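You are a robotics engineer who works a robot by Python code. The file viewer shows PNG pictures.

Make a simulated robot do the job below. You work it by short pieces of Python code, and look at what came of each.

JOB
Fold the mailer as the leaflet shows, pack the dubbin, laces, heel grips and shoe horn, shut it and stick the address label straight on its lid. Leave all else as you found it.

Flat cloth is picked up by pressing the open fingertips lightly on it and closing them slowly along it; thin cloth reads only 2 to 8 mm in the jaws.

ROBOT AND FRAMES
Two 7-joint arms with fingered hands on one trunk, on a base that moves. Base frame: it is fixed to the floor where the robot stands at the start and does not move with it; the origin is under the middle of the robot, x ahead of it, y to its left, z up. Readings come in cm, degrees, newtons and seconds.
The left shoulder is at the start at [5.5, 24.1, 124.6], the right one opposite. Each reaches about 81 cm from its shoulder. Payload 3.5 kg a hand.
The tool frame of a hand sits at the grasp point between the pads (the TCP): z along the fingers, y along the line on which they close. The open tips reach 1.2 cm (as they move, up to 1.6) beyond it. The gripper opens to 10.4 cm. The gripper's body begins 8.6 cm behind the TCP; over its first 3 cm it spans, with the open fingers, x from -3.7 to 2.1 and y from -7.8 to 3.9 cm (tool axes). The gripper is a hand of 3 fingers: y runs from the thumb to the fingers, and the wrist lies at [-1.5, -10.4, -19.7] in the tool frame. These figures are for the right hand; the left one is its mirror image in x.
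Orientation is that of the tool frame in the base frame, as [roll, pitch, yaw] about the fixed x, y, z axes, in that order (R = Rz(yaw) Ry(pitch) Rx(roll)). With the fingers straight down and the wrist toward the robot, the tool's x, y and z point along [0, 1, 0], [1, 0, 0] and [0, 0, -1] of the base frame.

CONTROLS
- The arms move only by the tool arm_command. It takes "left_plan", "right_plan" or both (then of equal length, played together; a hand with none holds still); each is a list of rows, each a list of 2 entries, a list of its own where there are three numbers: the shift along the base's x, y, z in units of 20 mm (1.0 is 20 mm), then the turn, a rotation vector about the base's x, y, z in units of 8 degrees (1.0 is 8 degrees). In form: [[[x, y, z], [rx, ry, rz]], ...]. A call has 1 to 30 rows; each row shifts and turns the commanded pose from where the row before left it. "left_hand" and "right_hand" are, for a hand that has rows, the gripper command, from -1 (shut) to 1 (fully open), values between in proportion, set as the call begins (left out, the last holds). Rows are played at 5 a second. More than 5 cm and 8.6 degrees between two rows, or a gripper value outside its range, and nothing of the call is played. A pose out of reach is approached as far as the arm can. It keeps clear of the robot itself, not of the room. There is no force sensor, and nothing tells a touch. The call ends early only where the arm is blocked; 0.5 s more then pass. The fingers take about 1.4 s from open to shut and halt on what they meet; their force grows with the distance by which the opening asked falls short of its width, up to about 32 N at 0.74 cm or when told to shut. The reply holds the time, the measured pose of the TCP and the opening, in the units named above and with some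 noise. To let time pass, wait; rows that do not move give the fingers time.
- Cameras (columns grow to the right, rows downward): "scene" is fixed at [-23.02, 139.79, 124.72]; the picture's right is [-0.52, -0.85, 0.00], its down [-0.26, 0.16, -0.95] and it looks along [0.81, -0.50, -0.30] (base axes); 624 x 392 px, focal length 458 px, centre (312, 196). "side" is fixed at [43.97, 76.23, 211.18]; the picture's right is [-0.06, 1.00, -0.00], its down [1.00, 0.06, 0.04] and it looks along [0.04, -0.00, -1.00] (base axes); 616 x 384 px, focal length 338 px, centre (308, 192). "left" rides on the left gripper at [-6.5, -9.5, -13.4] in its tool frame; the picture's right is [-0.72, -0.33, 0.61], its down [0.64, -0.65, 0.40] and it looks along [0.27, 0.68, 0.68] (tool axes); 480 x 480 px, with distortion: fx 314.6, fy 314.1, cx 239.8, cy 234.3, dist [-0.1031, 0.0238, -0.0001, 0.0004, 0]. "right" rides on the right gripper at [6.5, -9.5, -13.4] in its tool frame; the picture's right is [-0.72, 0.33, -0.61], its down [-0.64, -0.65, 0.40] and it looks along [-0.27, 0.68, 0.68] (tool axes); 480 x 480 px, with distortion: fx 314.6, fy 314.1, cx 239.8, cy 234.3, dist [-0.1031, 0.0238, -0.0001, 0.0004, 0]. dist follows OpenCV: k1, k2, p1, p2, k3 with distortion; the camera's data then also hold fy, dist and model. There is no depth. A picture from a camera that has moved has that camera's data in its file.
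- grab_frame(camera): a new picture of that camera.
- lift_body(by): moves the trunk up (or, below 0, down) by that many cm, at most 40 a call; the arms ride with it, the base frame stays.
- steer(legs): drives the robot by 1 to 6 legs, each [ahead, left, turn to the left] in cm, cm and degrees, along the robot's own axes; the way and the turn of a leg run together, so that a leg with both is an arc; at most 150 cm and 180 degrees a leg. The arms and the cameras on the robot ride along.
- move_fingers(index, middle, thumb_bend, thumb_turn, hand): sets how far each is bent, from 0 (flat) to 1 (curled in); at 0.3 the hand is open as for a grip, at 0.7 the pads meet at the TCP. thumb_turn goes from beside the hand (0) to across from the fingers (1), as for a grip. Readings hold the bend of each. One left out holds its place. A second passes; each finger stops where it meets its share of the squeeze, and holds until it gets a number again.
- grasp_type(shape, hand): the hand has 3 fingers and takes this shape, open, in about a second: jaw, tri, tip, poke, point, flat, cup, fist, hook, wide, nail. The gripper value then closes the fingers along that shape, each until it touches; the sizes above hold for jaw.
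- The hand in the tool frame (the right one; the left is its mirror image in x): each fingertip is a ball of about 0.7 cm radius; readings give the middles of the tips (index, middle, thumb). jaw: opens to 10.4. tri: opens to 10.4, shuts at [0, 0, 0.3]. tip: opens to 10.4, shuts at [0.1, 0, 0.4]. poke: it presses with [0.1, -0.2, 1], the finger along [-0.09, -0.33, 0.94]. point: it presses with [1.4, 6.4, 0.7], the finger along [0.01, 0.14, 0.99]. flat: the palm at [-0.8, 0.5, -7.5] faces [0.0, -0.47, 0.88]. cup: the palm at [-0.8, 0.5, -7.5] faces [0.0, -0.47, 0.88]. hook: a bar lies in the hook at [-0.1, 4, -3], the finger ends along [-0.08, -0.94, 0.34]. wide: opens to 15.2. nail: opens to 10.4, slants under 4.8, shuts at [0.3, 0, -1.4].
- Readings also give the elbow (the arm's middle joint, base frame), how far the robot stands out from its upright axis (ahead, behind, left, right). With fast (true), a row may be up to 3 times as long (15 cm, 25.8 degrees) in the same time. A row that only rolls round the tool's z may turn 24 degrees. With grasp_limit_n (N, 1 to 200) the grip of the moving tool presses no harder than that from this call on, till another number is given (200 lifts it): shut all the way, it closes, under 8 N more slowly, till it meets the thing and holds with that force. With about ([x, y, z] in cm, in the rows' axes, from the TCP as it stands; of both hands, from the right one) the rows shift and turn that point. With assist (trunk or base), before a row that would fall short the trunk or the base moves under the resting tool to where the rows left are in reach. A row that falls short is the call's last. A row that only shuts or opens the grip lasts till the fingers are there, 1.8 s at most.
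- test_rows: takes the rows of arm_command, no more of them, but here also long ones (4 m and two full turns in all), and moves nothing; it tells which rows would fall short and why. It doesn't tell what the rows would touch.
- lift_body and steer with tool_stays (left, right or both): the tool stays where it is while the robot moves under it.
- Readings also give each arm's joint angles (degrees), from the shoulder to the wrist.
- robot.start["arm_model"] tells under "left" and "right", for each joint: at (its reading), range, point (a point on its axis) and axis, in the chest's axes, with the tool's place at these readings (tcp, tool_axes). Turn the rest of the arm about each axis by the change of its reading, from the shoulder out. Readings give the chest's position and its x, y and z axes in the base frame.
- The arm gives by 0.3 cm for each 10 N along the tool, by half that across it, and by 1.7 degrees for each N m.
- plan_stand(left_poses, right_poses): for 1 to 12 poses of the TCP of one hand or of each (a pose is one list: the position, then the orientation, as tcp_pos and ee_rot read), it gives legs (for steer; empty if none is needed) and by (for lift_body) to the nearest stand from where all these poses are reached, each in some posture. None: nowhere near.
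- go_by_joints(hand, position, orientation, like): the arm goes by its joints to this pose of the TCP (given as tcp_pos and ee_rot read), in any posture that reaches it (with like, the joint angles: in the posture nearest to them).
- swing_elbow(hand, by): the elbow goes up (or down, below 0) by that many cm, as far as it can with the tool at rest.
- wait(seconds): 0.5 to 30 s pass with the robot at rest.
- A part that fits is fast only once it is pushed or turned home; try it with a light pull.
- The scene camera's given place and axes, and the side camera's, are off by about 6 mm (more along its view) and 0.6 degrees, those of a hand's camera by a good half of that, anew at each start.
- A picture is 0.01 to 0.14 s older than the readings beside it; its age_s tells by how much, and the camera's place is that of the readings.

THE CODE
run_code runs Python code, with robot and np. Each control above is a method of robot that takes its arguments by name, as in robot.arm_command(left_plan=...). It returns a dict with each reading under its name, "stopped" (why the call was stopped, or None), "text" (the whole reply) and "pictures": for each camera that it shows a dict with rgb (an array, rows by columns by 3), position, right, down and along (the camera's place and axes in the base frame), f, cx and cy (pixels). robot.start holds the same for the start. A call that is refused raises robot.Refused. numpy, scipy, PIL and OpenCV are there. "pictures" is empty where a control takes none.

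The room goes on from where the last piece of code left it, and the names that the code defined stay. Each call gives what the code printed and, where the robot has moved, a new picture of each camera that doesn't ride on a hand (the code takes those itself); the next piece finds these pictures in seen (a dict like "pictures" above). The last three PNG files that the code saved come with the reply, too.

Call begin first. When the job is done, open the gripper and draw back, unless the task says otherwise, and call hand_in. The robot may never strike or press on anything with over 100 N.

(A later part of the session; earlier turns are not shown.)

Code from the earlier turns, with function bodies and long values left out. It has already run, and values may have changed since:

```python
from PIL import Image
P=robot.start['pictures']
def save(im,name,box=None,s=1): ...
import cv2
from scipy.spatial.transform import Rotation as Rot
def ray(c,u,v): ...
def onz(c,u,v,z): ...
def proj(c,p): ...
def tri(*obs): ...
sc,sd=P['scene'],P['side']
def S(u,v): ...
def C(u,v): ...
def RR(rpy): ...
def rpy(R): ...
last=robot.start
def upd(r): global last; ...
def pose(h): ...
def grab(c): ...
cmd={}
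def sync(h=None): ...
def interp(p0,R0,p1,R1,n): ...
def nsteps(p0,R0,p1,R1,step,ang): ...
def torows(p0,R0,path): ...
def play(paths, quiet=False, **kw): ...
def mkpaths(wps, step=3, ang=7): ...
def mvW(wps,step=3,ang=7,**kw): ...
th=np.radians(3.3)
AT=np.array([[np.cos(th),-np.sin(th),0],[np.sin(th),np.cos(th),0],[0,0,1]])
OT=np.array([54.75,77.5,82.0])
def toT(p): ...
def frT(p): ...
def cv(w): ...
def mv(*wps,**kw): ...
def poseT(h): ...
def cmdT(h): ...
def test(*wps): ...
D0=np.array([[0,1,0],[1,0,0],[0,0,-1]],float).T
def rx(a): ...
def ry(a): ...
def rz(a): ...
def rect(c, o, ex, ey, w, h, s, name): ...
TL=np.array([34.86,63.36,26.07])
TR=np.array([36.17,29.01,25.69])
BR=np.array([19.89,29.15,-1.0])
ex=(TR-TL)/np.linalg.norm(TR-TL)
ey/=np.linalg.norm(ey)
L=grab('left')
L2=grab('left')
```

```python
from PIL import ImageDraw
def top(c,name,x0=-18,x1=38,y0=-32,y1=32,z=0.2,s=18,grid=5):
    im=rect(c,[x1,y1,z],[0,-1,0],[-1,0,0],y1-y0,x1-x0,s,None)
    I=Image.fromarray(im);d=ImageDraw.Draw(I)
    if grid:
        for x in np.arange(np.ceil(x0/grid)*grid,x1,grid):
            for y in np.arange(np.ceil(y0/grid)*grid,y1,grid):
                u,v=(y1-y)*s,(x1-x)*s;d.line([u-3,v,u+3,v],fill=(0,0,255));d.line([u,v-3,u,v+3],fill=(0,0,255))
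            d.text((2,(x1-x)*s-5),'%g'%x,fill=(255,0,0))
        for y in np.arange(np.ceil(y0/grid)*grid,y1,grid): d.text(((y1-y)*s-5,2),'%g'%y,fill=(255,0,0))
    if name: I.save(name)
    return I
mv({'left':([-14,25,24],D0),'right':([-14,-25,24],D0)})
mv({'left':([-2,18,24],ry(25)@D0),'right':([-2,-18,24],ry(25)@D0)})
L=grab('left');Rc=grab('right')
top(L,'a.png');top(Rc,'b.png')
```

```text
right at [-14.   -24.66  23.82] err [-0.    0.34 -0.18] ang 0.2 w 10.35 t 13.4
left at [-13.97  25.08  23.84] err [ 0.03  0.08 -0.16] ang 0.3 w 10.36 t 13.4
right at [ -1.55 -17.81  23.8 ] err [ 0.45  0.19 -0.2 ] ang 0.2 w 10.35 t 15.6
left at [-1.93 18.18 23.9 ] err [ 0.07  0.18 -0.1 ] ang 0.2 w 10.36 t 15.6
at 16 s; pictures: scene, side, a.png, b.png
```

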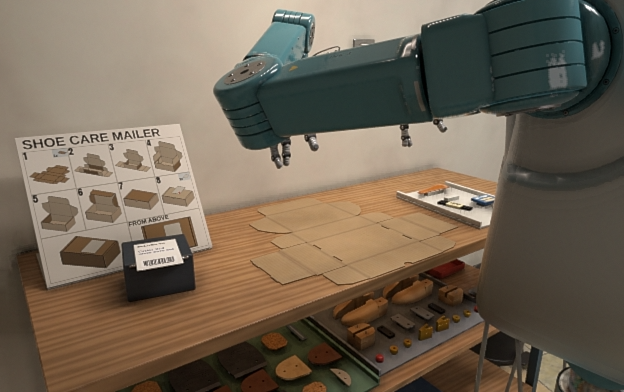

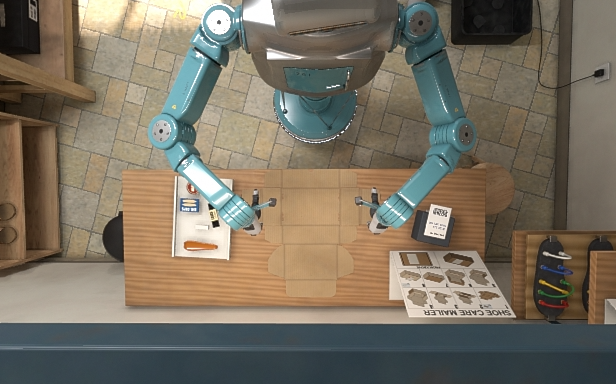

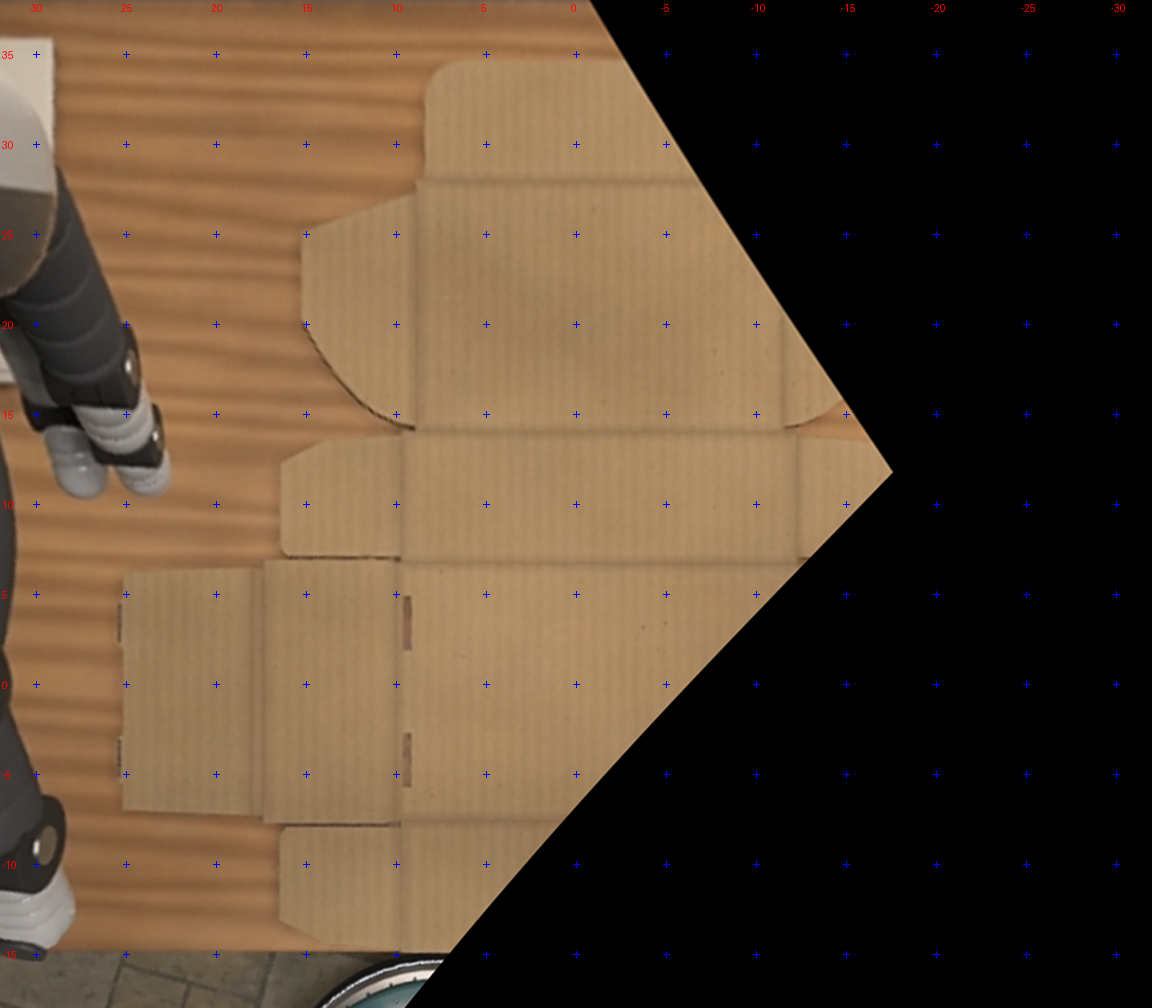

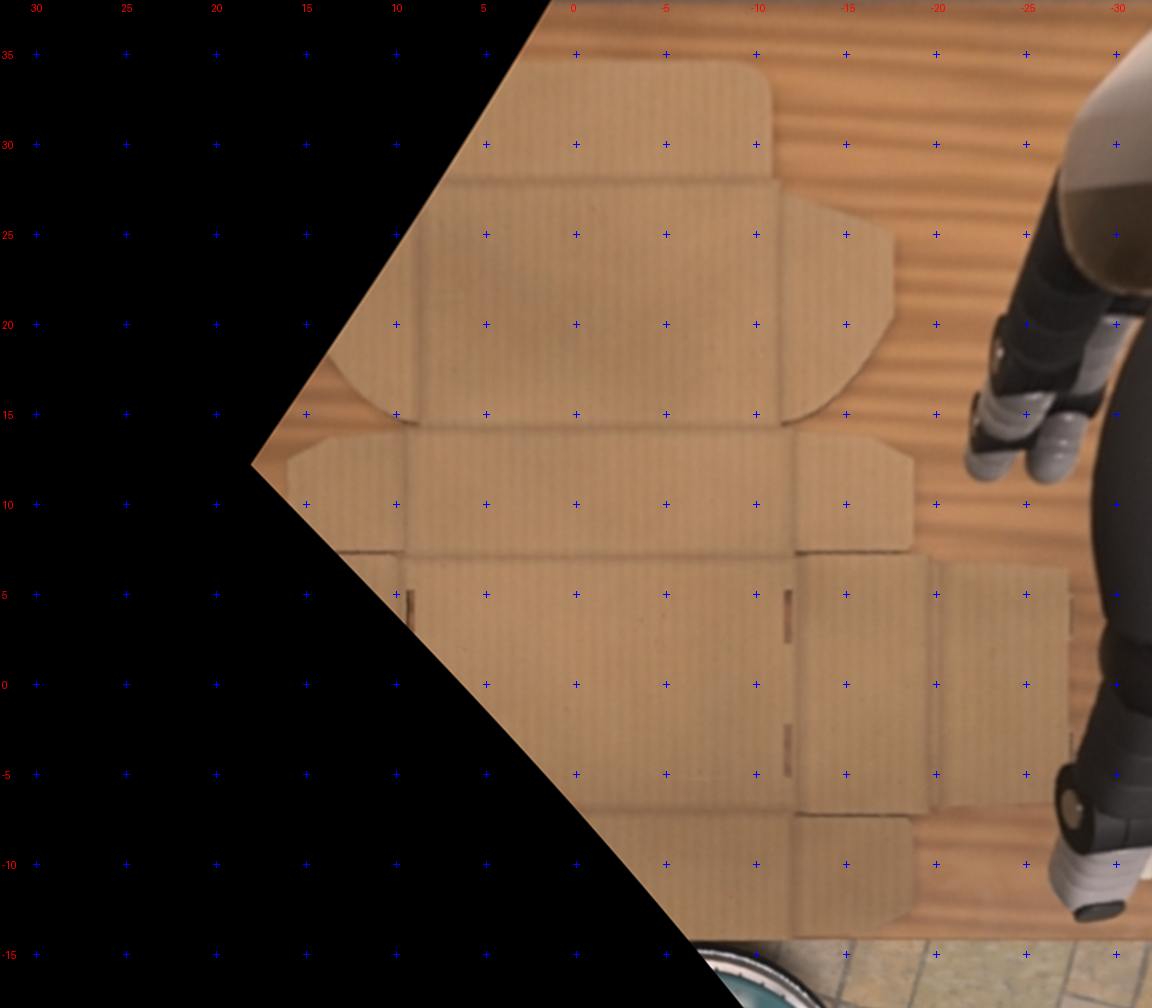

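```python
def fing(h): return last[h+'_shape'],last[h+'_width'],last[h+'_bend'],last[h+'_fingertips']
def grip(h,v,n=1,**kw):
    r=upd(robot.arm_command(**{h+'_plan':[[[0,0,0],[0,0,0]]]*n,h+'_hand':v},**kw));return r
def shape(h,s): return upd(robot.grasp_type(shape=s,hand=h))
def mf(h,**kw): return upd(robot.move_fingers(hand=h,**kw))
mv({'left':([-12,14,22],rz(-55)@ry(-40)@D0),'right':([0,-8,22],D0)})
ims=[]
def shot(c='left'):
    ims.append(grab(c)['rgb'])
shot();print(fing('right'))
for s,gs in [('nail',[0,-0.5,-1]),('poke',[]),('point',[]),('flat',[]),('hook',[-1])]:
    shape('right',s);print(fing('right'))
    if s!='nail': shot()
    for g in gs:
        grip('right',g);print(g,fing('right'));shot()
def sheet(ims,name,nc=3,s=1):
    h,w=ims[0].shape[:2];nr=(len(ims)+nc-1)//nc
    M=np.zeros((nr*h,nc*w,3),np.uint8)
    for i,m in enumerate(ims): M[i//nc*h:i//nc*h+m.shape[0],i%nc*w:i%nc*w+m.shape[1]]=m
    save(M,name,None,s)
sheet(ims,'a.png')
```

```text
right at [ 0.09 -8.07 21.83] err [ 0.09 -0.07 -0.17] ang 0.4 w 10.35 t 19.2
left at [-12.05  13.89  21.83] err [-0.05 -0.11 -0.17] ang 0.4 w 10.36 t 19.2
('jaw', 10.35, [0.3, 0.3, 0.3, 0.97], [[0.55, 5.84, 0.25], [-1.1, 5.86, 0.38], [0.01, -5.93, 0.17]])
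('nail', 10.33, [0.31, 0.92, 0.3, 0.97], [[0.13, 5.81, 0.29], [-0.95, -0.27, -4.55], [0.01, -5.93, 0.17]])
0 ('nail', 5.34, [0.63, 0.94, 0.37, 1.0], [[0.1, 2.62, -1.12], [-0.97, -0.48, -4.86], [-0.03, -2.88, -0.98]])
-0.5 ('nail', 2.62, [0.72, 0.93, 0.5, 1.0], [[0.17, 1.91, -1.35], [-0.9, -0.42, -4.8], [0.18, -2.09, -1.57]])
-1 ('nail', 0.01, [0.76, 0.93, 0.52, 1.0], [[0.37, 0.53, -1.31], [-0.88, -0.37, -4.71], [0.25, -0.66, -1.35]])
('poke', 0.01, [0.7, 0.91, 1.0, 0.94], [[0.12, 0.43, 0.44], [-0.82, -0.37, -4.34], [1.03, 0.13, -3.9]])
('point', 0.01, [0.25, 0.98, 0.98, 0.61], [[1.44, 6.69, -0.09], [-1.06, -0.68, -5.43], [1.89, 3.26, -2.7]])
('flat', 9.61, [0.02, 0.06, 0.34, 0.17], [[1.04, 9.32, -2.11], [-1.21, 9.79, -1.26], [3.99, 5.67, -4.67]])
('hook', 4.01, [0.55, 0.5, 0.77, 0.12], [[0.8, 3.62, -1.42], [-1.14, 3.92, -0.89], [4.83, 4.9, -4.18]])
-1 ('hook', 0.11, [0.96, 0.95, 0.8, 0.13], [[0.78, 0.3, -5.4], [-1.0, 0.23, -5.19], [4.25, 5.05, -4.26]])
at 32 s; pictures: scene, side, a.png
```

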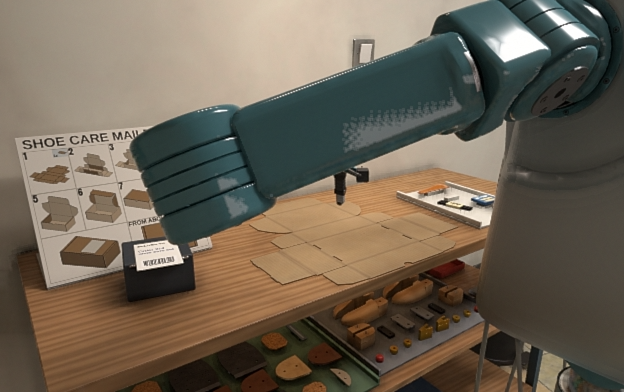

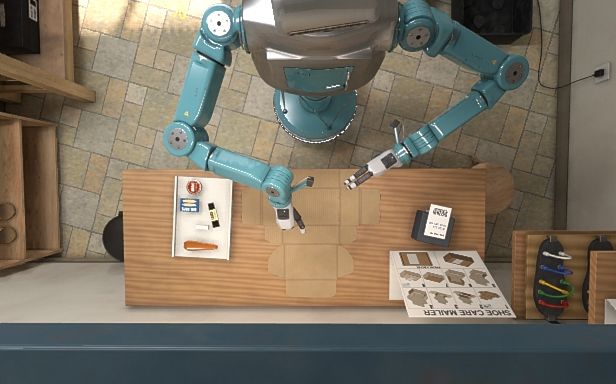

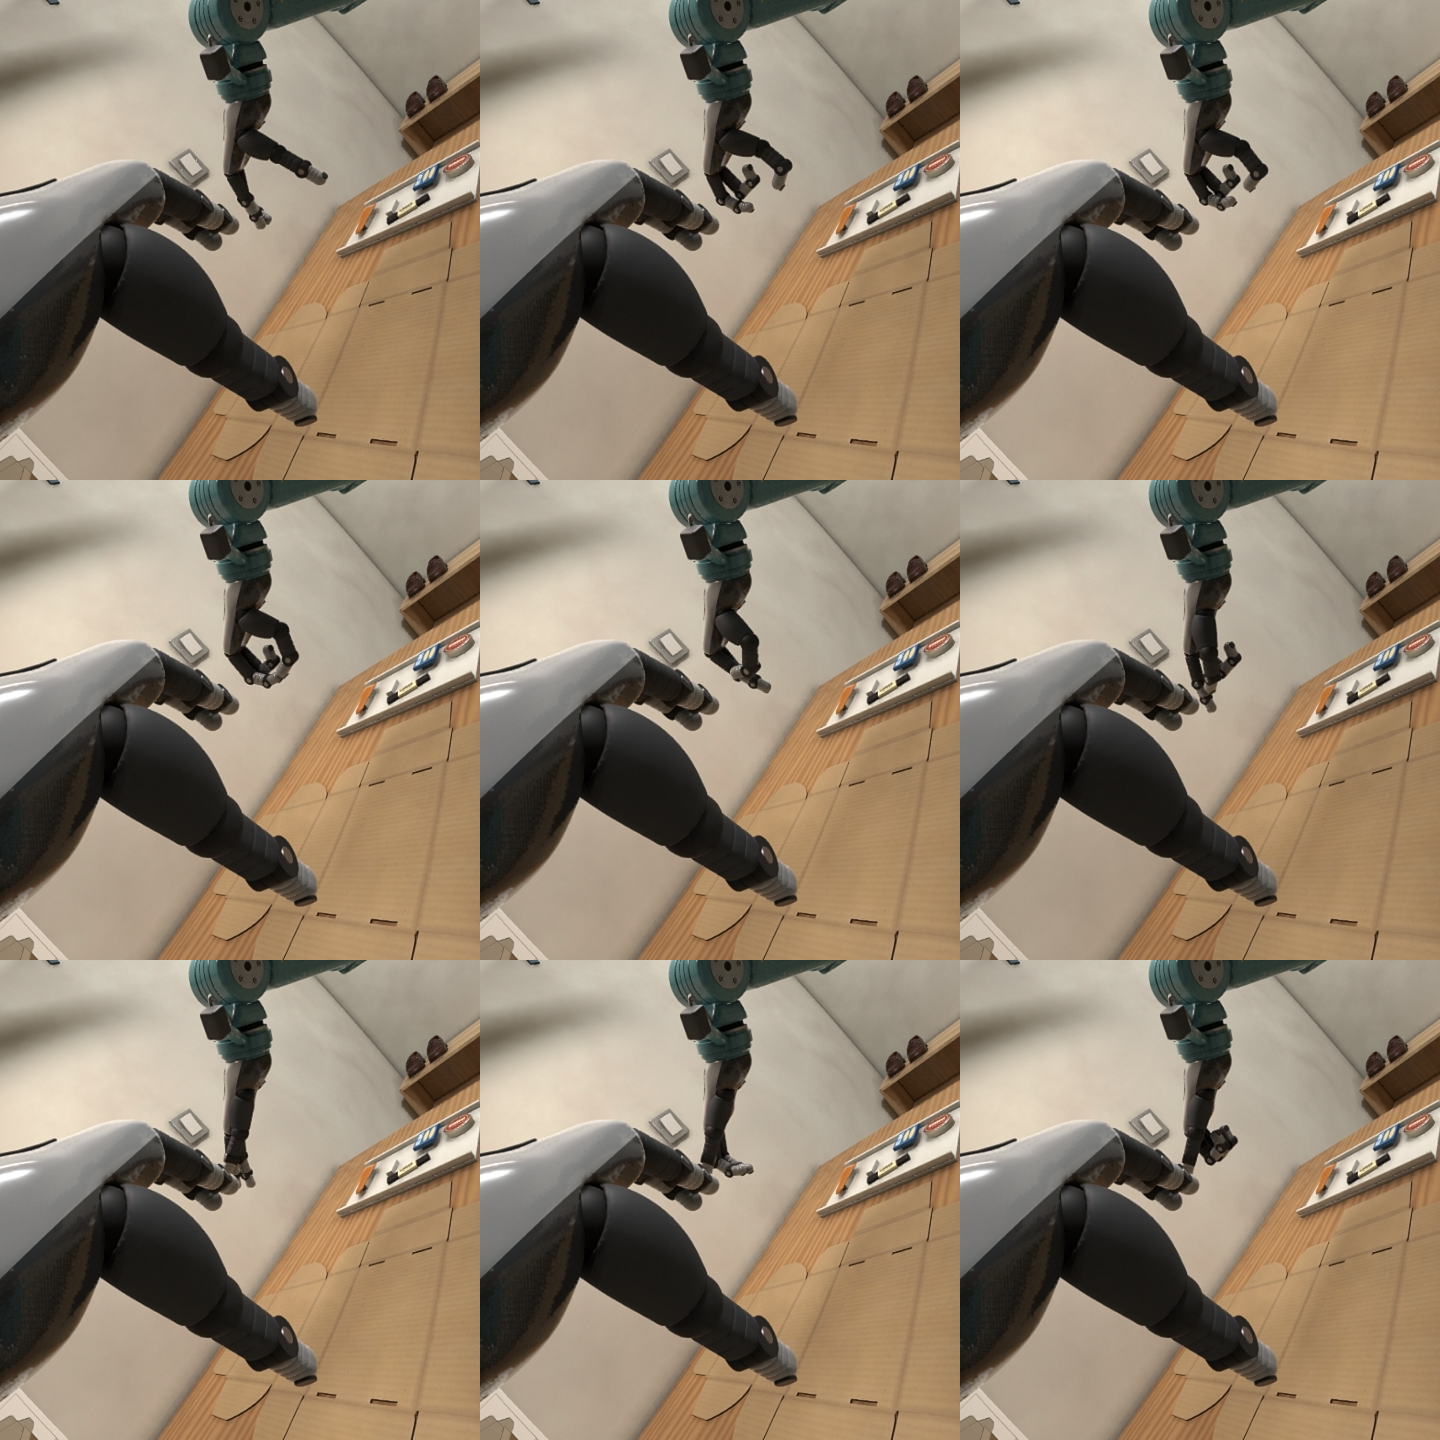

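```python
import datetime
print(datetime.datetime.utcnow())
shape('right','jaw');grip('right',1)
views=[]
def gv(h):
    c=grab(h);c=dict(c);c['hand']=h;c['pose']=pose(h);return c
def mirR(R):
    M=np.diag([1,-1,1]);return M@R@np.diag([-1,1,1])
def both(p,R): return {'left':(np.array(p,float),R),'right':(np.array(p,float)*[1,-1,1],mirR(R))}
for p,R in [([-8,16,16],D0),([-12,22,12],rz(-35)@D0),([2,20,14],rz(-60)@ry(10)@D0),([-2,14,20],rz(-20)@ry(20)@D0),([-10,12,14],rz(15)@ry(-10)@D0),([4,14,12],rz(-25)@D0)]:
    mv(both(p,R),quiet=True);upd(robot.wait(seconds=0.5))
    views+= [gv('left'),gv('right')]
views.append(dict(grab('side'),hand='side'));views.append(dict(P['side'],hand='side'));views.append(dict(P['scene'],hand='scene'))
sheet([v['rgb'] for v in views[:12]],'a.png',4,0.75)
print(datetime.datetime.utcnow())
```

```text
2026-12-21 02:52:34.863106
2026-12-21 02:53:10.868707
at 49 s; pictures: scene, side, a.png
```

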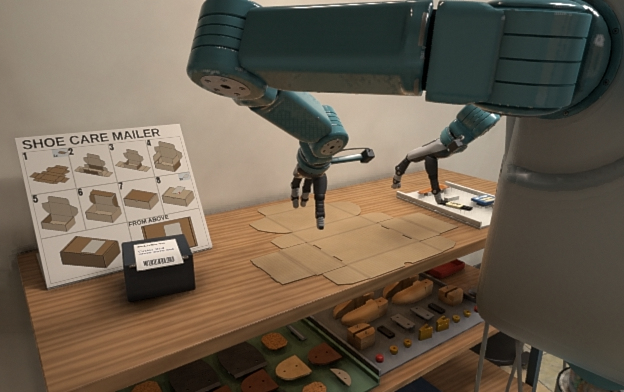

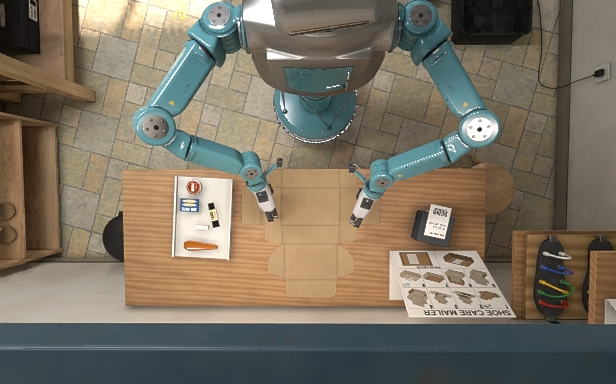

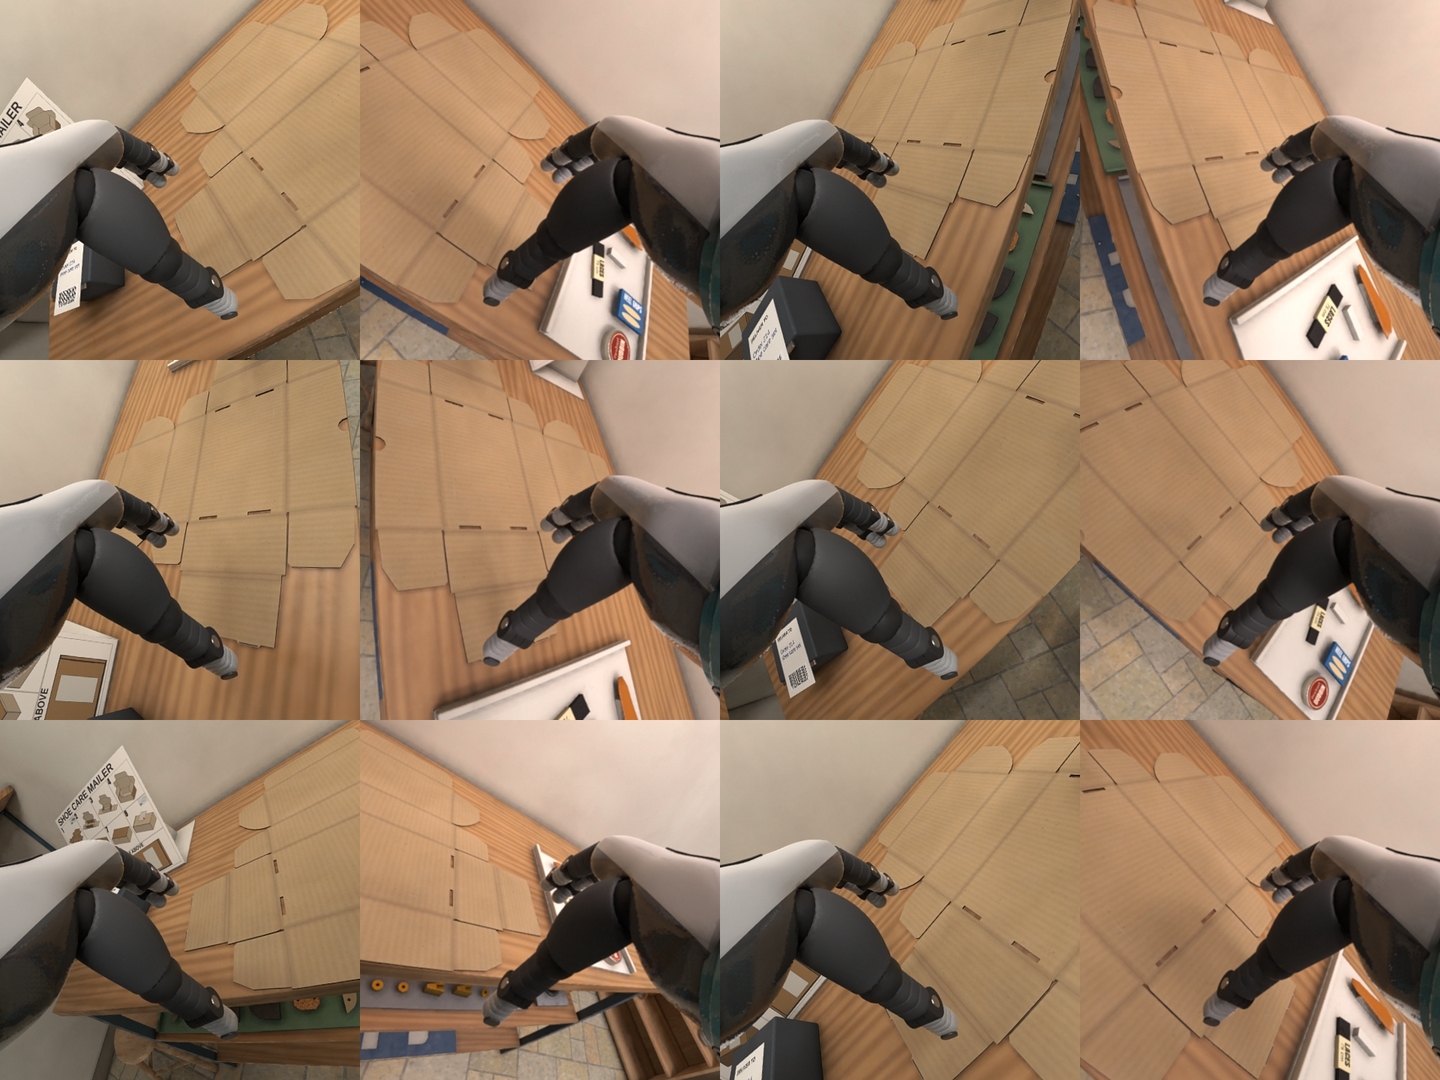

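```python
from scipy.optimize import least_squares
CAL={k:np.zeros(6) for k in ['left','right','side','scene']}
def fix(c,cal=None):
    k=(cal or CAL)[c['hand']]
    raw=c.get('raw',c)
    M=np.stack([raw['right'],raw['down'],raw['along']],1)
    U,_,Vt=np.linalg.svd(M);M=U@Vt
    M2=M@Rot.from_rotvec(np.radians(k[3:])).as_matrix()
    d=dict(c);d['raw']=raw;d['position']=np.array(raw['position'])+M@k[:3];d['right'],d['down'],d['along']=M2.T
    return d
# hand mask
hm={}
poly=np.array([(0,375),(120,345),(250,305),(330,325),(490,430),(490,480),(450,515),(430,545),(600,715),(650,800),(640,865),(560,860),(380,760),(200,680),(140,780),(0,890)])//2
m=np.full((480,480),255,np.uint8);cv2.fillPoly(m,[poly.astype(np.int32)],0);m=cv2.erode(m,np.ones((11,11)));hm['left']=m;hm['right']=m[:,::-1].copy()
s=12;X1,Y1=37,28
def rview(v,z):
    im=rect(v,[X1,Y1,z],[0,-1,0],[-1,0,0],56,51.0,s,None)
    mk=hm.get(v['hand'],np.full(v['rgb'].shape[:2],255,np.uint8))
    mk=rect(dict(v,rgb=mk),[X1,Y1,z],[0,-1,0],[-1,0,0],56,51.0,s,None)>250
    g=np.log(im.astype(np.float32).mean(2)+5);g=cv2.GaussianBlur(g,(0,0),1.2)-cv2.GaussianBlur(g,(0,0),6)
    return g,cv2.erode(mk.astype(np.uint8),np.ones((15,15)))>0
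feat=[(x,y) for x,y in [(-7.3,9.8),(6.9,9.8),(-7.3,-12.2),(6.9,-12.2),(14.1,9.3),(14.1,-11.7),(28,8.7),(28,-11.2),(3.6,9.3),(-4,9.3),(3.6,-11.8),(-4,-11.8),(-7.4,17),(6.9,17),(-7.4,-19.3),(6.9,-19.3),(6.3,25),(-7,25),(25.3,15.2),(25.3,-17.6),(12.4,16.3),(12.4,-18.7),(34,8),(34,-10.3)]]
V=views[:12]+views[13:]
zb=0.2
for it in range(3):
    FV=[fix(v) for v in V];RV=[rview(v,zb) for v in FV];obs=[]
    for fi,(x,y) in enumerate(feat):
        u,w=int((Y1-y)*s),int((X1-x)*s);H=20;Sx=14 if it==0 else 6
        ok=[i for i,(g,mk) in enumerate(RV) if min(u,w)>H+Sx and mk[w-H:w+H+1,u-H:u+H+1].all()]
        if len(ok)<2: continue
        ref=min(ok,key=lambda i:np.linalg.norm(FV[i]['position']-frT([x,y,0]))**2/(FV[i]['position'][2]-82))
        T=RV[ref][0][w-H:w+H+1,u-H:u+H+1]
        for i in ok:
            W=RV[i][0][w-H-Sx:w+H+Sx+1,u-H-Sx:u+H+Sx+1]
            if W.shape!=(2*(H+Sx)+1,)*2: continue
            sc_=cv2.matchTemplate(W,T,cv2.TM_CCOEFF_NORMED);_,mx,_,(a,b)=cv2.minMaxLoc(sc_)
            if mx<0.55 or min(a,b)==0 or max(a,b)==2*Sx: continue
            da=0.5*(sc_[b,a-1]-sc_[b,a+1])/(sc_[b,a-1]-2*mx+sc_[b,a+1]);db=0.5*(sc_[b-1,a]-sc_[b+1,a])/(sc_[b-1,a]-2*mx+sc_[b+1,a])
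            pt=[X1-(w+b+db-Sx)/s,Y1-(u+a+da-Sx)/s,zb]
            obs.append((i,fi,proj(FV[i],frT(pt))[0]))
    ks=list(CAL)
    def res(q):
        cal={k:q[6*j:6*j+6] for j,k in enumerate(ks)};z=q[24];F=q[25:].reshape(-1,2)
        fv=[fix(v,cal) for v in V];r=[]
        pr=[proj(v,frT(np.c_[F,np.full(len(F),z)])) for v in fv]
        for i,fi,uv in obs: r+=list((pr[i][fi]-uv)/0.8)
        for k in ks:
            sg=0.35 if k in('left','right') else 0.6
            r+=list(cal[k]/sg)
        r+=list((F-np.array(feat)).ravel()/3)
        return np.array(r)
    q0=np.r_[np.concatenate([CAL[k] for k in ks]),zb,np.array(feat).ravel()]
    so=least_squares(res,q0,loss='soft_l1')
    for j,k in enumerate(ks): CAL[k]=so.x[6*j:6*j+6]
    zb=so.x[24];print(len(obs),np.median(np.abs(so.fun[:2*len(obs)]))*0.8,zb,CAL)
top(fix(views[4]),'a.png',z=zb);top(fix(views[5]),'b.png',z=zb)
```

```text
173 0.2732032500634176 0.09885045148243012 {'left': array([ 0.15,  0.08,  0.32,  0.03, -0.05, -0.26]), 'right': array([ 0.37,  0.7 , -0.33,  0.31, -0.4 , -0.03]), 'side': array([-0.12,  0.1 , -0.  ,  0.07, -0.27,  0.07]), 'scene': array([ 0.75, -0.12,  0.21, -0.13,  0.34, -0.03])}
181 0.25026647286421166 0.09041370483854314 {'left': array([ 0.14,  0.08,  0.31,  0.01, -0.05, -0.26]), 'right': array([ 0.38,  0.68, -0.37,  0.28, -0.4 , -0.06]), 'side': array([-0.14,  0.13, -0.01,  0.06, -0.29, -0.02]), 'scene': array([ 0.65, -0.11,  0.44, -0.13,  0.41, -0.06])}
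182 0.2531749768589009 0.09508375512019719 {'left': array([ 0.15,  0.07,  0.3 ,  0.01, -0.06, -0.25]), 'right': array([ 0.38,  0.68, -0.37,  0.29, -0.39, -0.06]), 'side': array([-0.14,  0.11, -0.06,  0.06, -0.29, -0.04]), 'scene': array([ 0.65, -0.1 ,  0.47, -0.13,  0.42, -0.07])}
at 49 s; pictures: a.png, b.png
```

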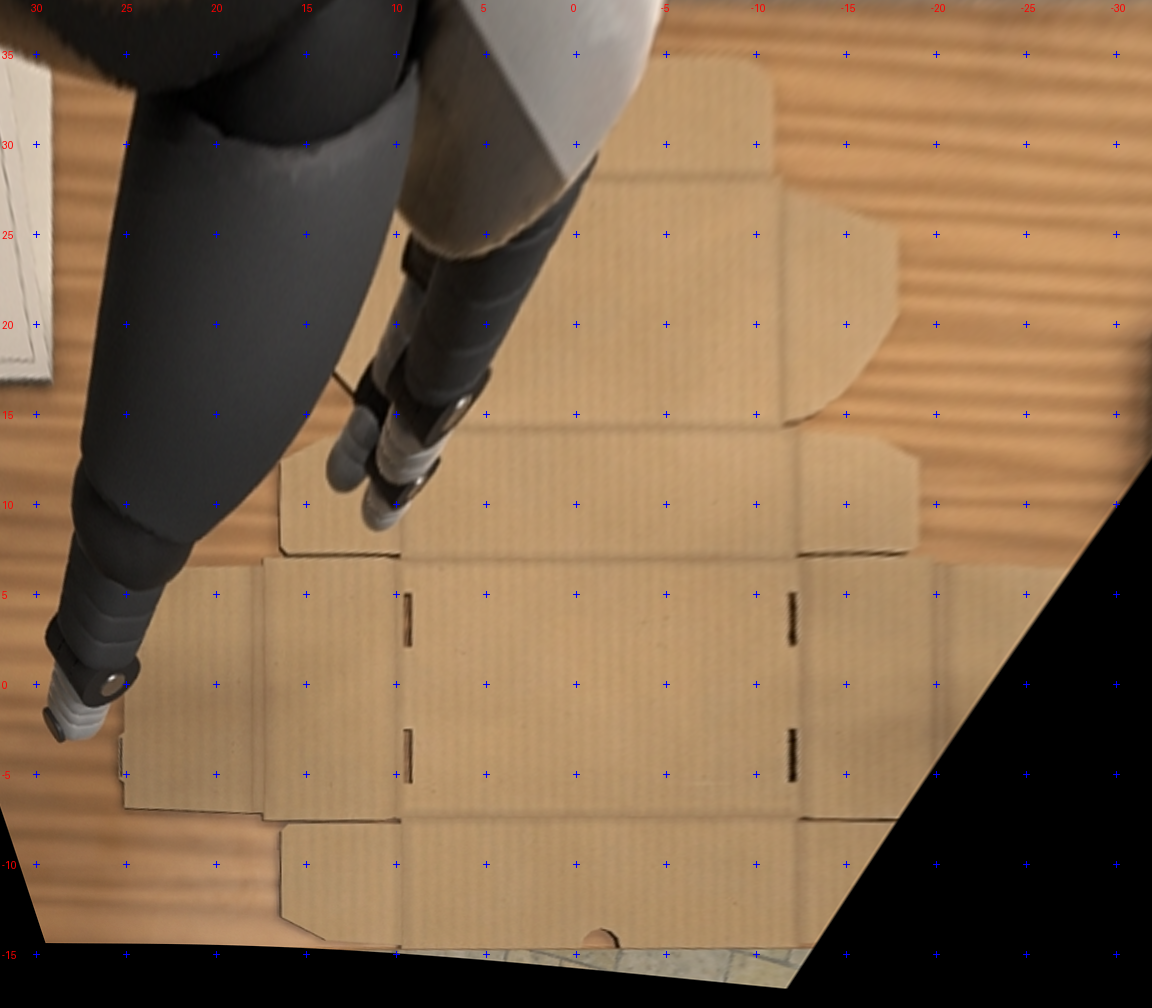

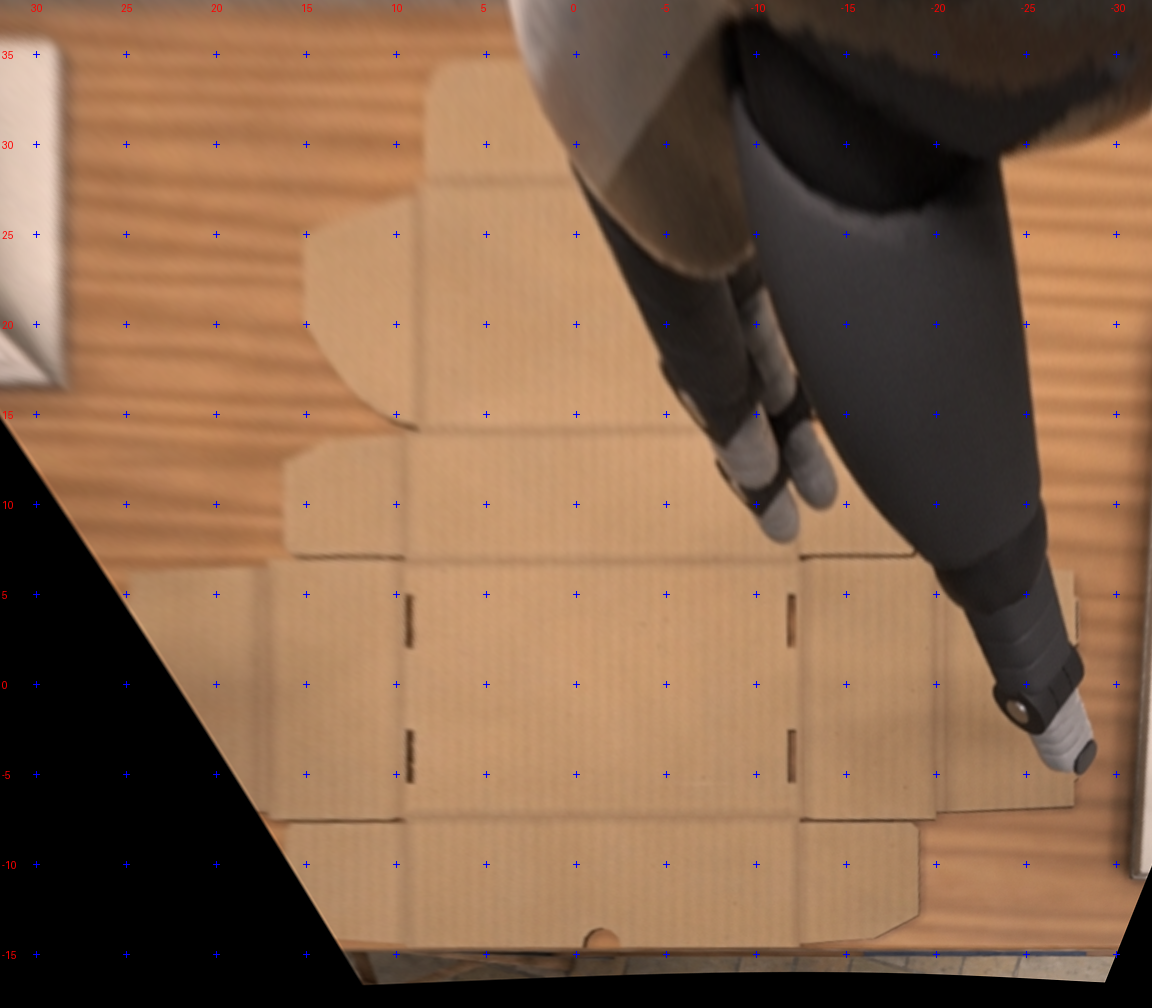

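```python
OT=frT([-0.25,-1.35,0])
def G(h):
    c=dict(grab(h));c['hand']=h
    if h in('left','right'): c['pose']=pose(h)
    return fix(c)
def handview(c,h,x=0.6,s=22):
    p,R=poseT(h)
    o=p+R@np.array([x,12,-14]);im=rect(c,o,-R[:,1],R[:,2],22,17,s,None)
    I=Image.fromarray(im);d=ImageDraw.Draw(I)
    for y in range(-10,13,2):
        for z in range(-14,4,2):
            u,v=(12-y)*s,(z+14)*s;d.ellipse([u-1,v-1,u+1,v+1],fill=(255,0,0) if y==0 or z==0 else (0,0,255))
    for t in last[h+'_fingertips']:
        u,v=(12-t[1])*s,(t[2]+14)*s;d.ellipse([u-.7*s,v-.7*s,u+.7*s,v+.7*s],outline=(0,255,0))
    return np.array(I)
mv({'left':([-8,16,20],rz(-60)@ry(-30)@D0),'right':([0,-8,22],D0)})
ims=[]
shape('right','nail');grip('right',-0.1);c=G('left');ims.append(handview(c,'right'));print(fing('right'))
save(c['rgb'],'b.png',None,2)
c2=G('right');save(c2['rgb'],'c.png',None,2)
grip('right',-0.6);ims.append(handview(G('left'),'right'));print(fing('right'))
shape('right','jaw');ims.append(handview(G('left'),'right'));print(fing('right'))
grip('right',-1);ims.append(handview(G('left'),'right'));print(fing('right'))
shape('right','poke');ims.append(handview(G('left'),'right'));print(fing('right'))
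shape('right','point');ims.append(handview(G('left'),'right'));print(fing('right'))
for i in (0,0.12,0.5):
    mf('right',index=i,middle=i,thumb_bend=0.3,thumb_turn=0.1);ims.append(handview(G('left'),'right'));print(fing('right'))
sheet(ims,'a.png')
```

```text
right at [-7.27 -8.73 20.76] err [-7.27 -0.73 -1.24] ang 14.8 w 9.72 t 52.4
left at [-13.35  16.92  19.01] err [-5.35  0.92 -0.99] ang 10.6 w 10.36 t 52.4
('nail', 4.61, [0.6, 0.93, 0.4, 1.0], [[0.11, 3.07, -1.28], [-0.81, -0.41, -4.75], [0.03, -3.01, -1.45]])
('nail', 2.04, [0.72, 0.93, 0.5, 1.0], [[0.24, 1.62, -1.31], [-0.84, -0.3, -4.75], [0.18, -1.85, -1.49]])
('jaw', 9.51, [0.31, 0.35, 0.34, 0.97], [[0.45, 5.74, 0.3], [-1.21, 5.24, 0.52], [0.19, -5.66, 0.16]])
('jaw', 2.07, [0.33, 0.71, 0.76, 1.0], [[0.55, 5.31, 0.43], [-1.1, 0.29, 0.42], [-0.05, -0.38, 0.28]])
('poke', 0.01, [0.66, 0.92, 1.0, 0.92], [[0.08, 0.71, 0.5], [-0.94, -0.26, -4.45], [1.23, 0.23, -3.75]])
('point', 0.01, [0.28, 0.96, 0.96, 0.57], [[1.42, 6.01, 0.12], [-0.98, -0.81, -5.2], [1.81, 3.4, -2.76]])
('fingers', 13.22, [0.14, 0.73, 0.33, 0.49], [[0.96, 7.95, -0.77], [-1.01, 1.54, -1.47], [7.17, -5.35, -2.11]])
('fingers', 14.68, [0.12, 0.25, 0.35, 0.14], [[0.91, 8.31, -1.17], [-1.11, 6.79, -0.17], [10.41, -3.59, -6.62]])
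('fingers', 12.5, [0.49, 0.5, 0.29, 0.11], [[0.52, 3.43, 0.38], [-1.15, 3.34, 0.38], [10.51, -3.51, -6.72]])
at 70 s; pictures: scene, side, b.png, c.png, a.png
```

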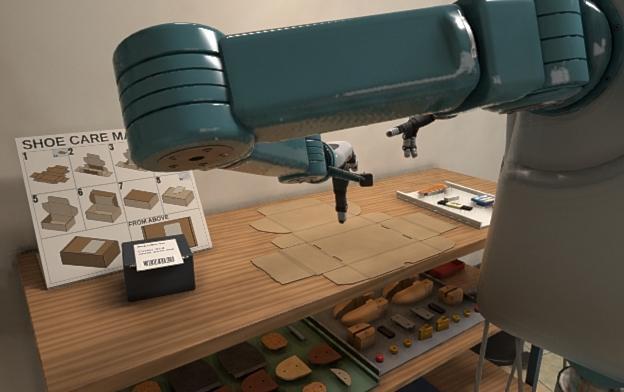

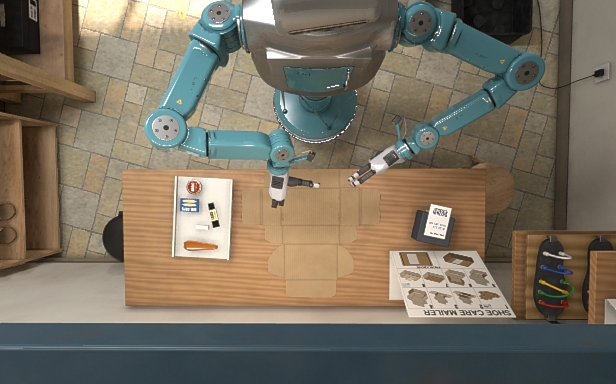

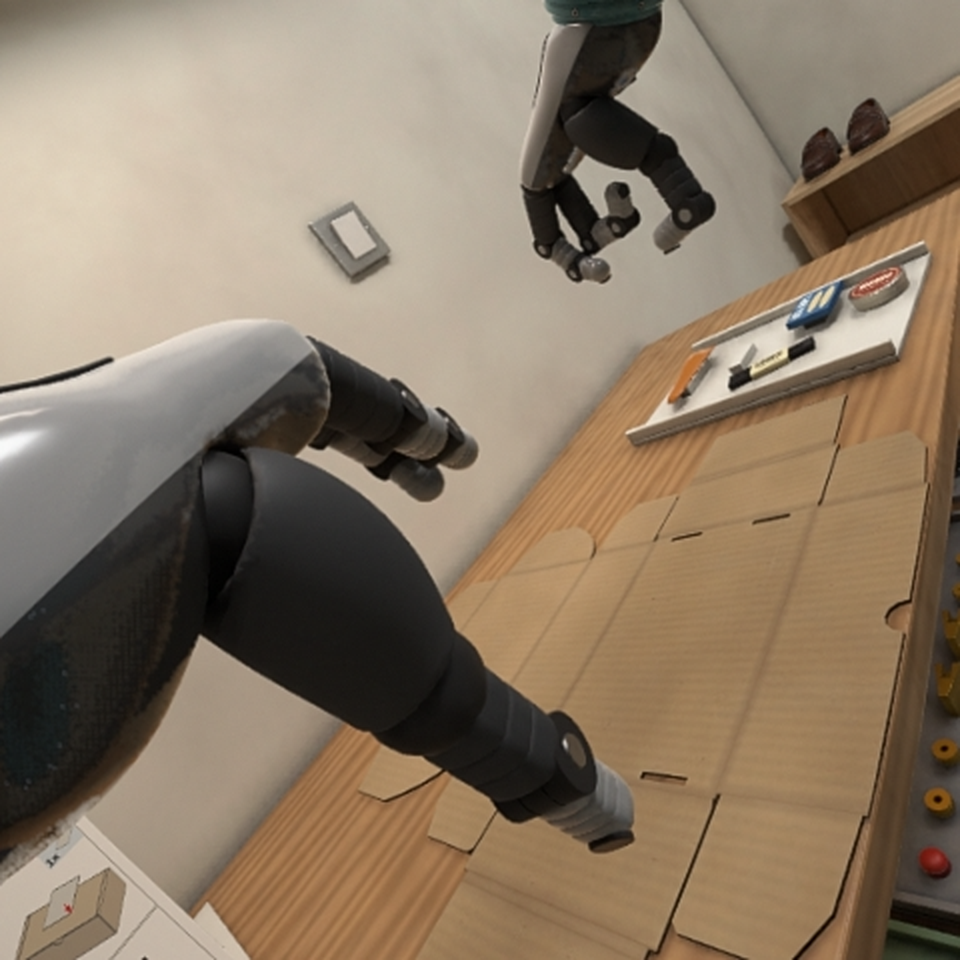

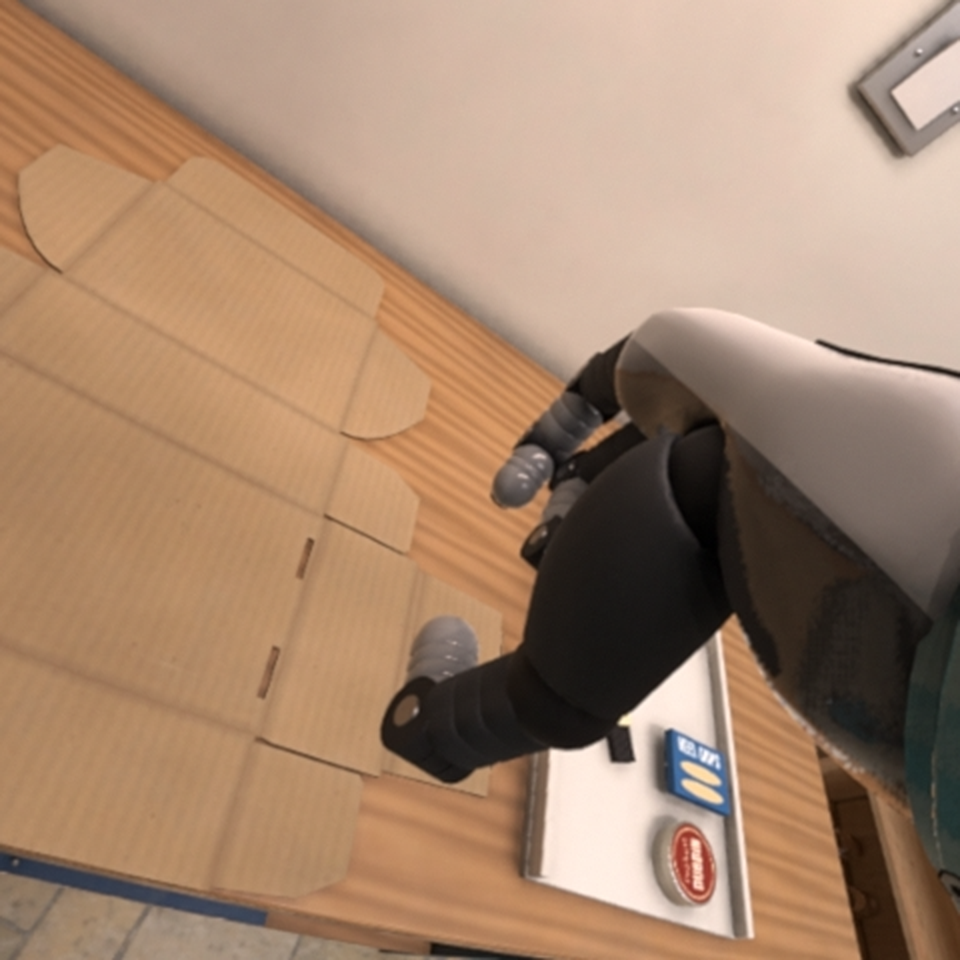

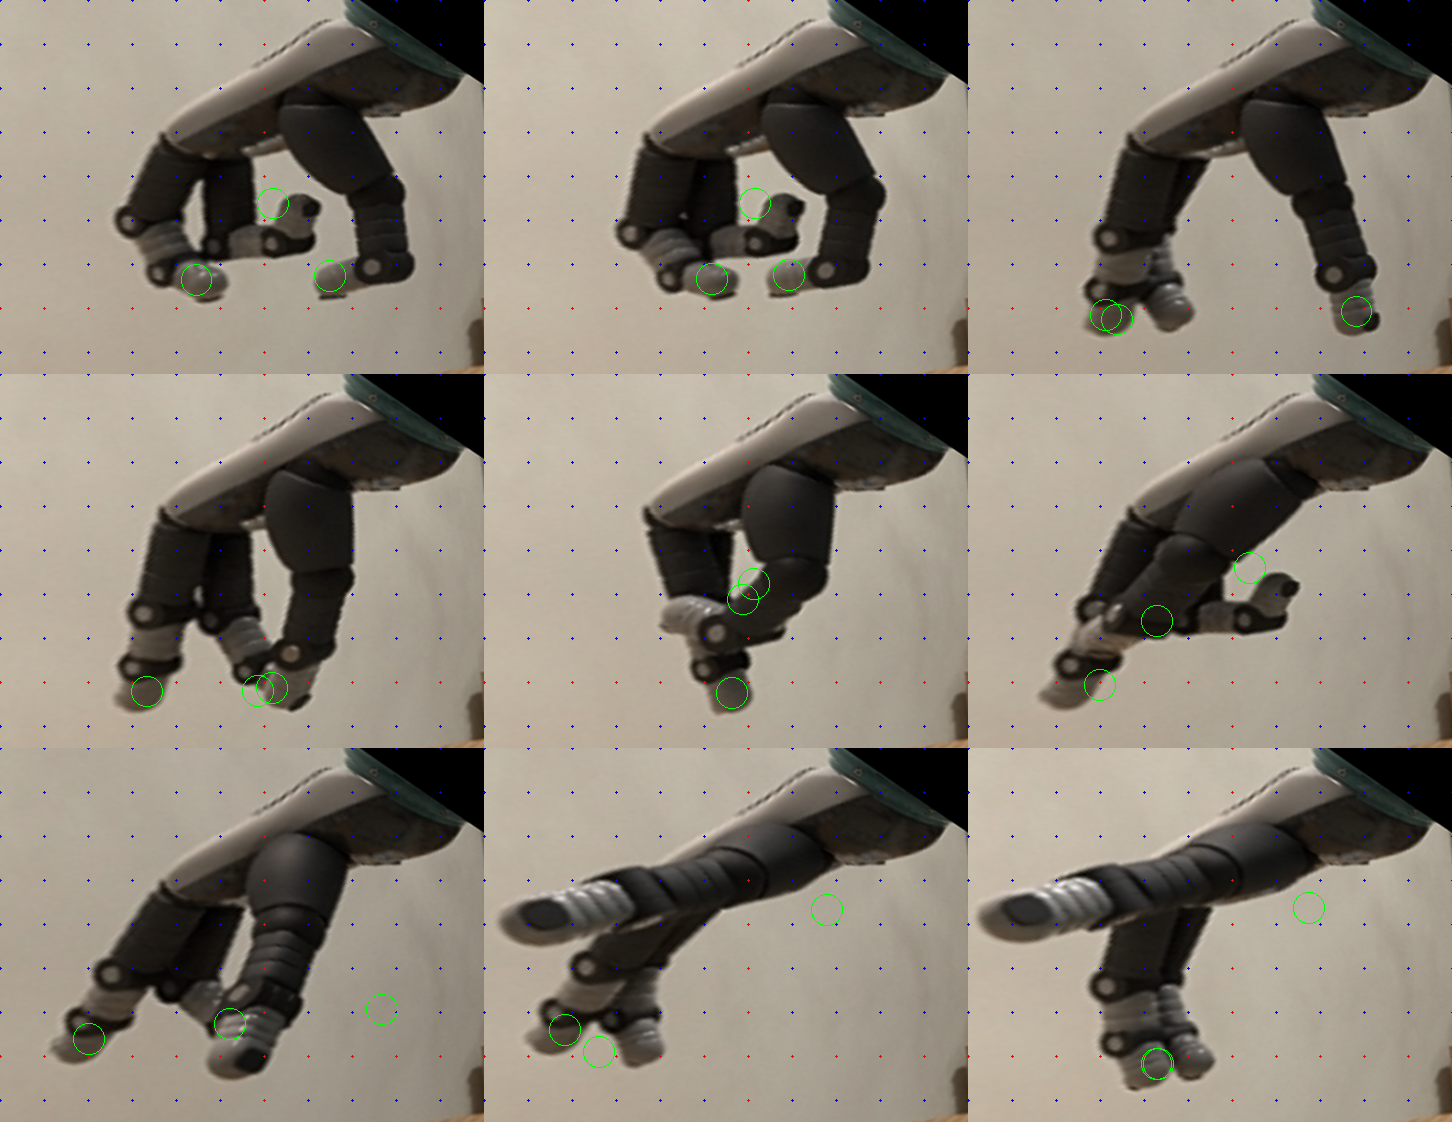

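```python
KEYS=[k for k in robot.start if k not in('pictures','text','stopped','arm_model')]
def remarks(r):
    return [l for l in r['text'].split('\n') if l.strip() and not any(l.startswith(k+':') for k in KEYS)]
def upd(r):
    global last
    if 'left_tcp_pos' in r: last=r
    if r.get('stopped'): print('STOPPED:',r['stopped'])
    m=remarks(r)
    if m and 'left_tcp_pos' in r: print('REM:',m)
    return r
class Short(Exception): pass
def play(paths,quiet=False,tol=1.2,**kw):
    n=len(next(iter(paths.values())))
    for i in range(0,n,30):
        args=dict(kw)
        for h,pa in paths.items(): args[h+'_plan']=torows(*cmd[h],pa[i:i+30])
        r=upd(robot.arm_command(**args))
        for h,pa in paths.items(): cmd[h]=pa[i:i+30][-1]
        bad=r.get('stopped') or any(np.linalg.norm(pose(h)[0]-cmd[h][0])>tol or np.degrees(Rot.from_matrix(pose(h)[1]@cmd[h][1].T).magnitude())>5 for h in paths)
        if bad: break
    if not quiet or bad:
        for h in sorted(paths):
            p,R=pose(h);pc,Rc_=cmd[h]
            print(h,'at',toT(p),'err',AT.T@(p-pc),'ang %.1f'%np.degrees(np.linalg.norm(Rot.from_matrix(R@Rc_.T).as_rotvec())),'w',last[h+'_width'],'t',last['t'])
    if bad:
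        for h in paths: sync(h)
        raise Short('fell short')
    return r
sync()
shape('right','jaw');grip('right',1,5);print(fing('right'))
mv({'left':([-2,16,12],rz(-45)@D0),'right':([-2,-16,12],rz(45)@D0)})
print(last['text'])
```

```text
REM: ["right joints allow a turn about the tool's z of: [270.0, -70.0]"]
('jaw', 10.32, [0.31, 0.3, 0.3, 0.97], [[0.69, 5.64, 0.24], [-1.0, 5.79, 0.42], [-0.04, -5.93, 0.18]])
REM: ["left joints allow a turn about the tool's z of: [0.0, 0.0]", "right joints allow a turn about the tool's z of: [0.0, 0.0]"]
left at [-2.11 15.9  12.06] err [-0.11 -0.1   0.06] ang 0.5 w 10.36 t 74.7
right at [ -2.06 -16.02  12.05] err [-0.06 -0.02  0.05] ang 0.4 w 10.32 t 74.7
t: 74.7
left_tcp_pos: [51.56, 91.89, 94.06]
left_ee_rot: [179.9, 0.2, 47.8]
left_width: 10.36
left_shape: jaw
left_bend: [0.3, 0.3, 0.3, 0.97]
left_fingertips: [[-0.66, 5.79, 0.28], [1.04, 5.86, 0.48], [0.04, -5.89, 0.22]]
left_joint angles: [119.9, 26.0, -147.7, 99.0, 82.8, -7.6, 34.1]
left_elbow: [29.49, 113.52, 132.99]
right_tcp_pos: [53.44, 60.03, 94.05]
right_ee_rot: [-179.8, 0.0, 137.9]
right_width: 10.32
right_shape: jaw
right_bend: [0.31, 0.3, 0.3, 0.97]
right_fingertips: [[0.69, 5.64, 0.24], [-1.14, 5.88, 0.4], [-0.04, -5.93, 0.18]]
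right_joint angles: [109.3, 44.6, -129.0, 99.5, -93.1, 23.2, -167.6]
right_elbow: [30.92, 33.93, 127.57]
left joints allow a turn about the tool's z of: [0.0, 0.0]
right joints allow a turn about the tool's z of: [0.0, 0.0]
trunk travel left (down, up): [-34.2, 41.2]
robot x, y, heading: [0.0, 75.6, 3.4]
stands out: [59.3, 24.0, 43.3, 51.4]
chest position: [3.49, 75.85, 124.1]
chest axes: [[0.9932, 0.0591, -0.1003], [-0.0594, 0.9982, 0.0003], [0.1001, 0.0057, 0.995]]
at 75 s; pictures: scene, side
```

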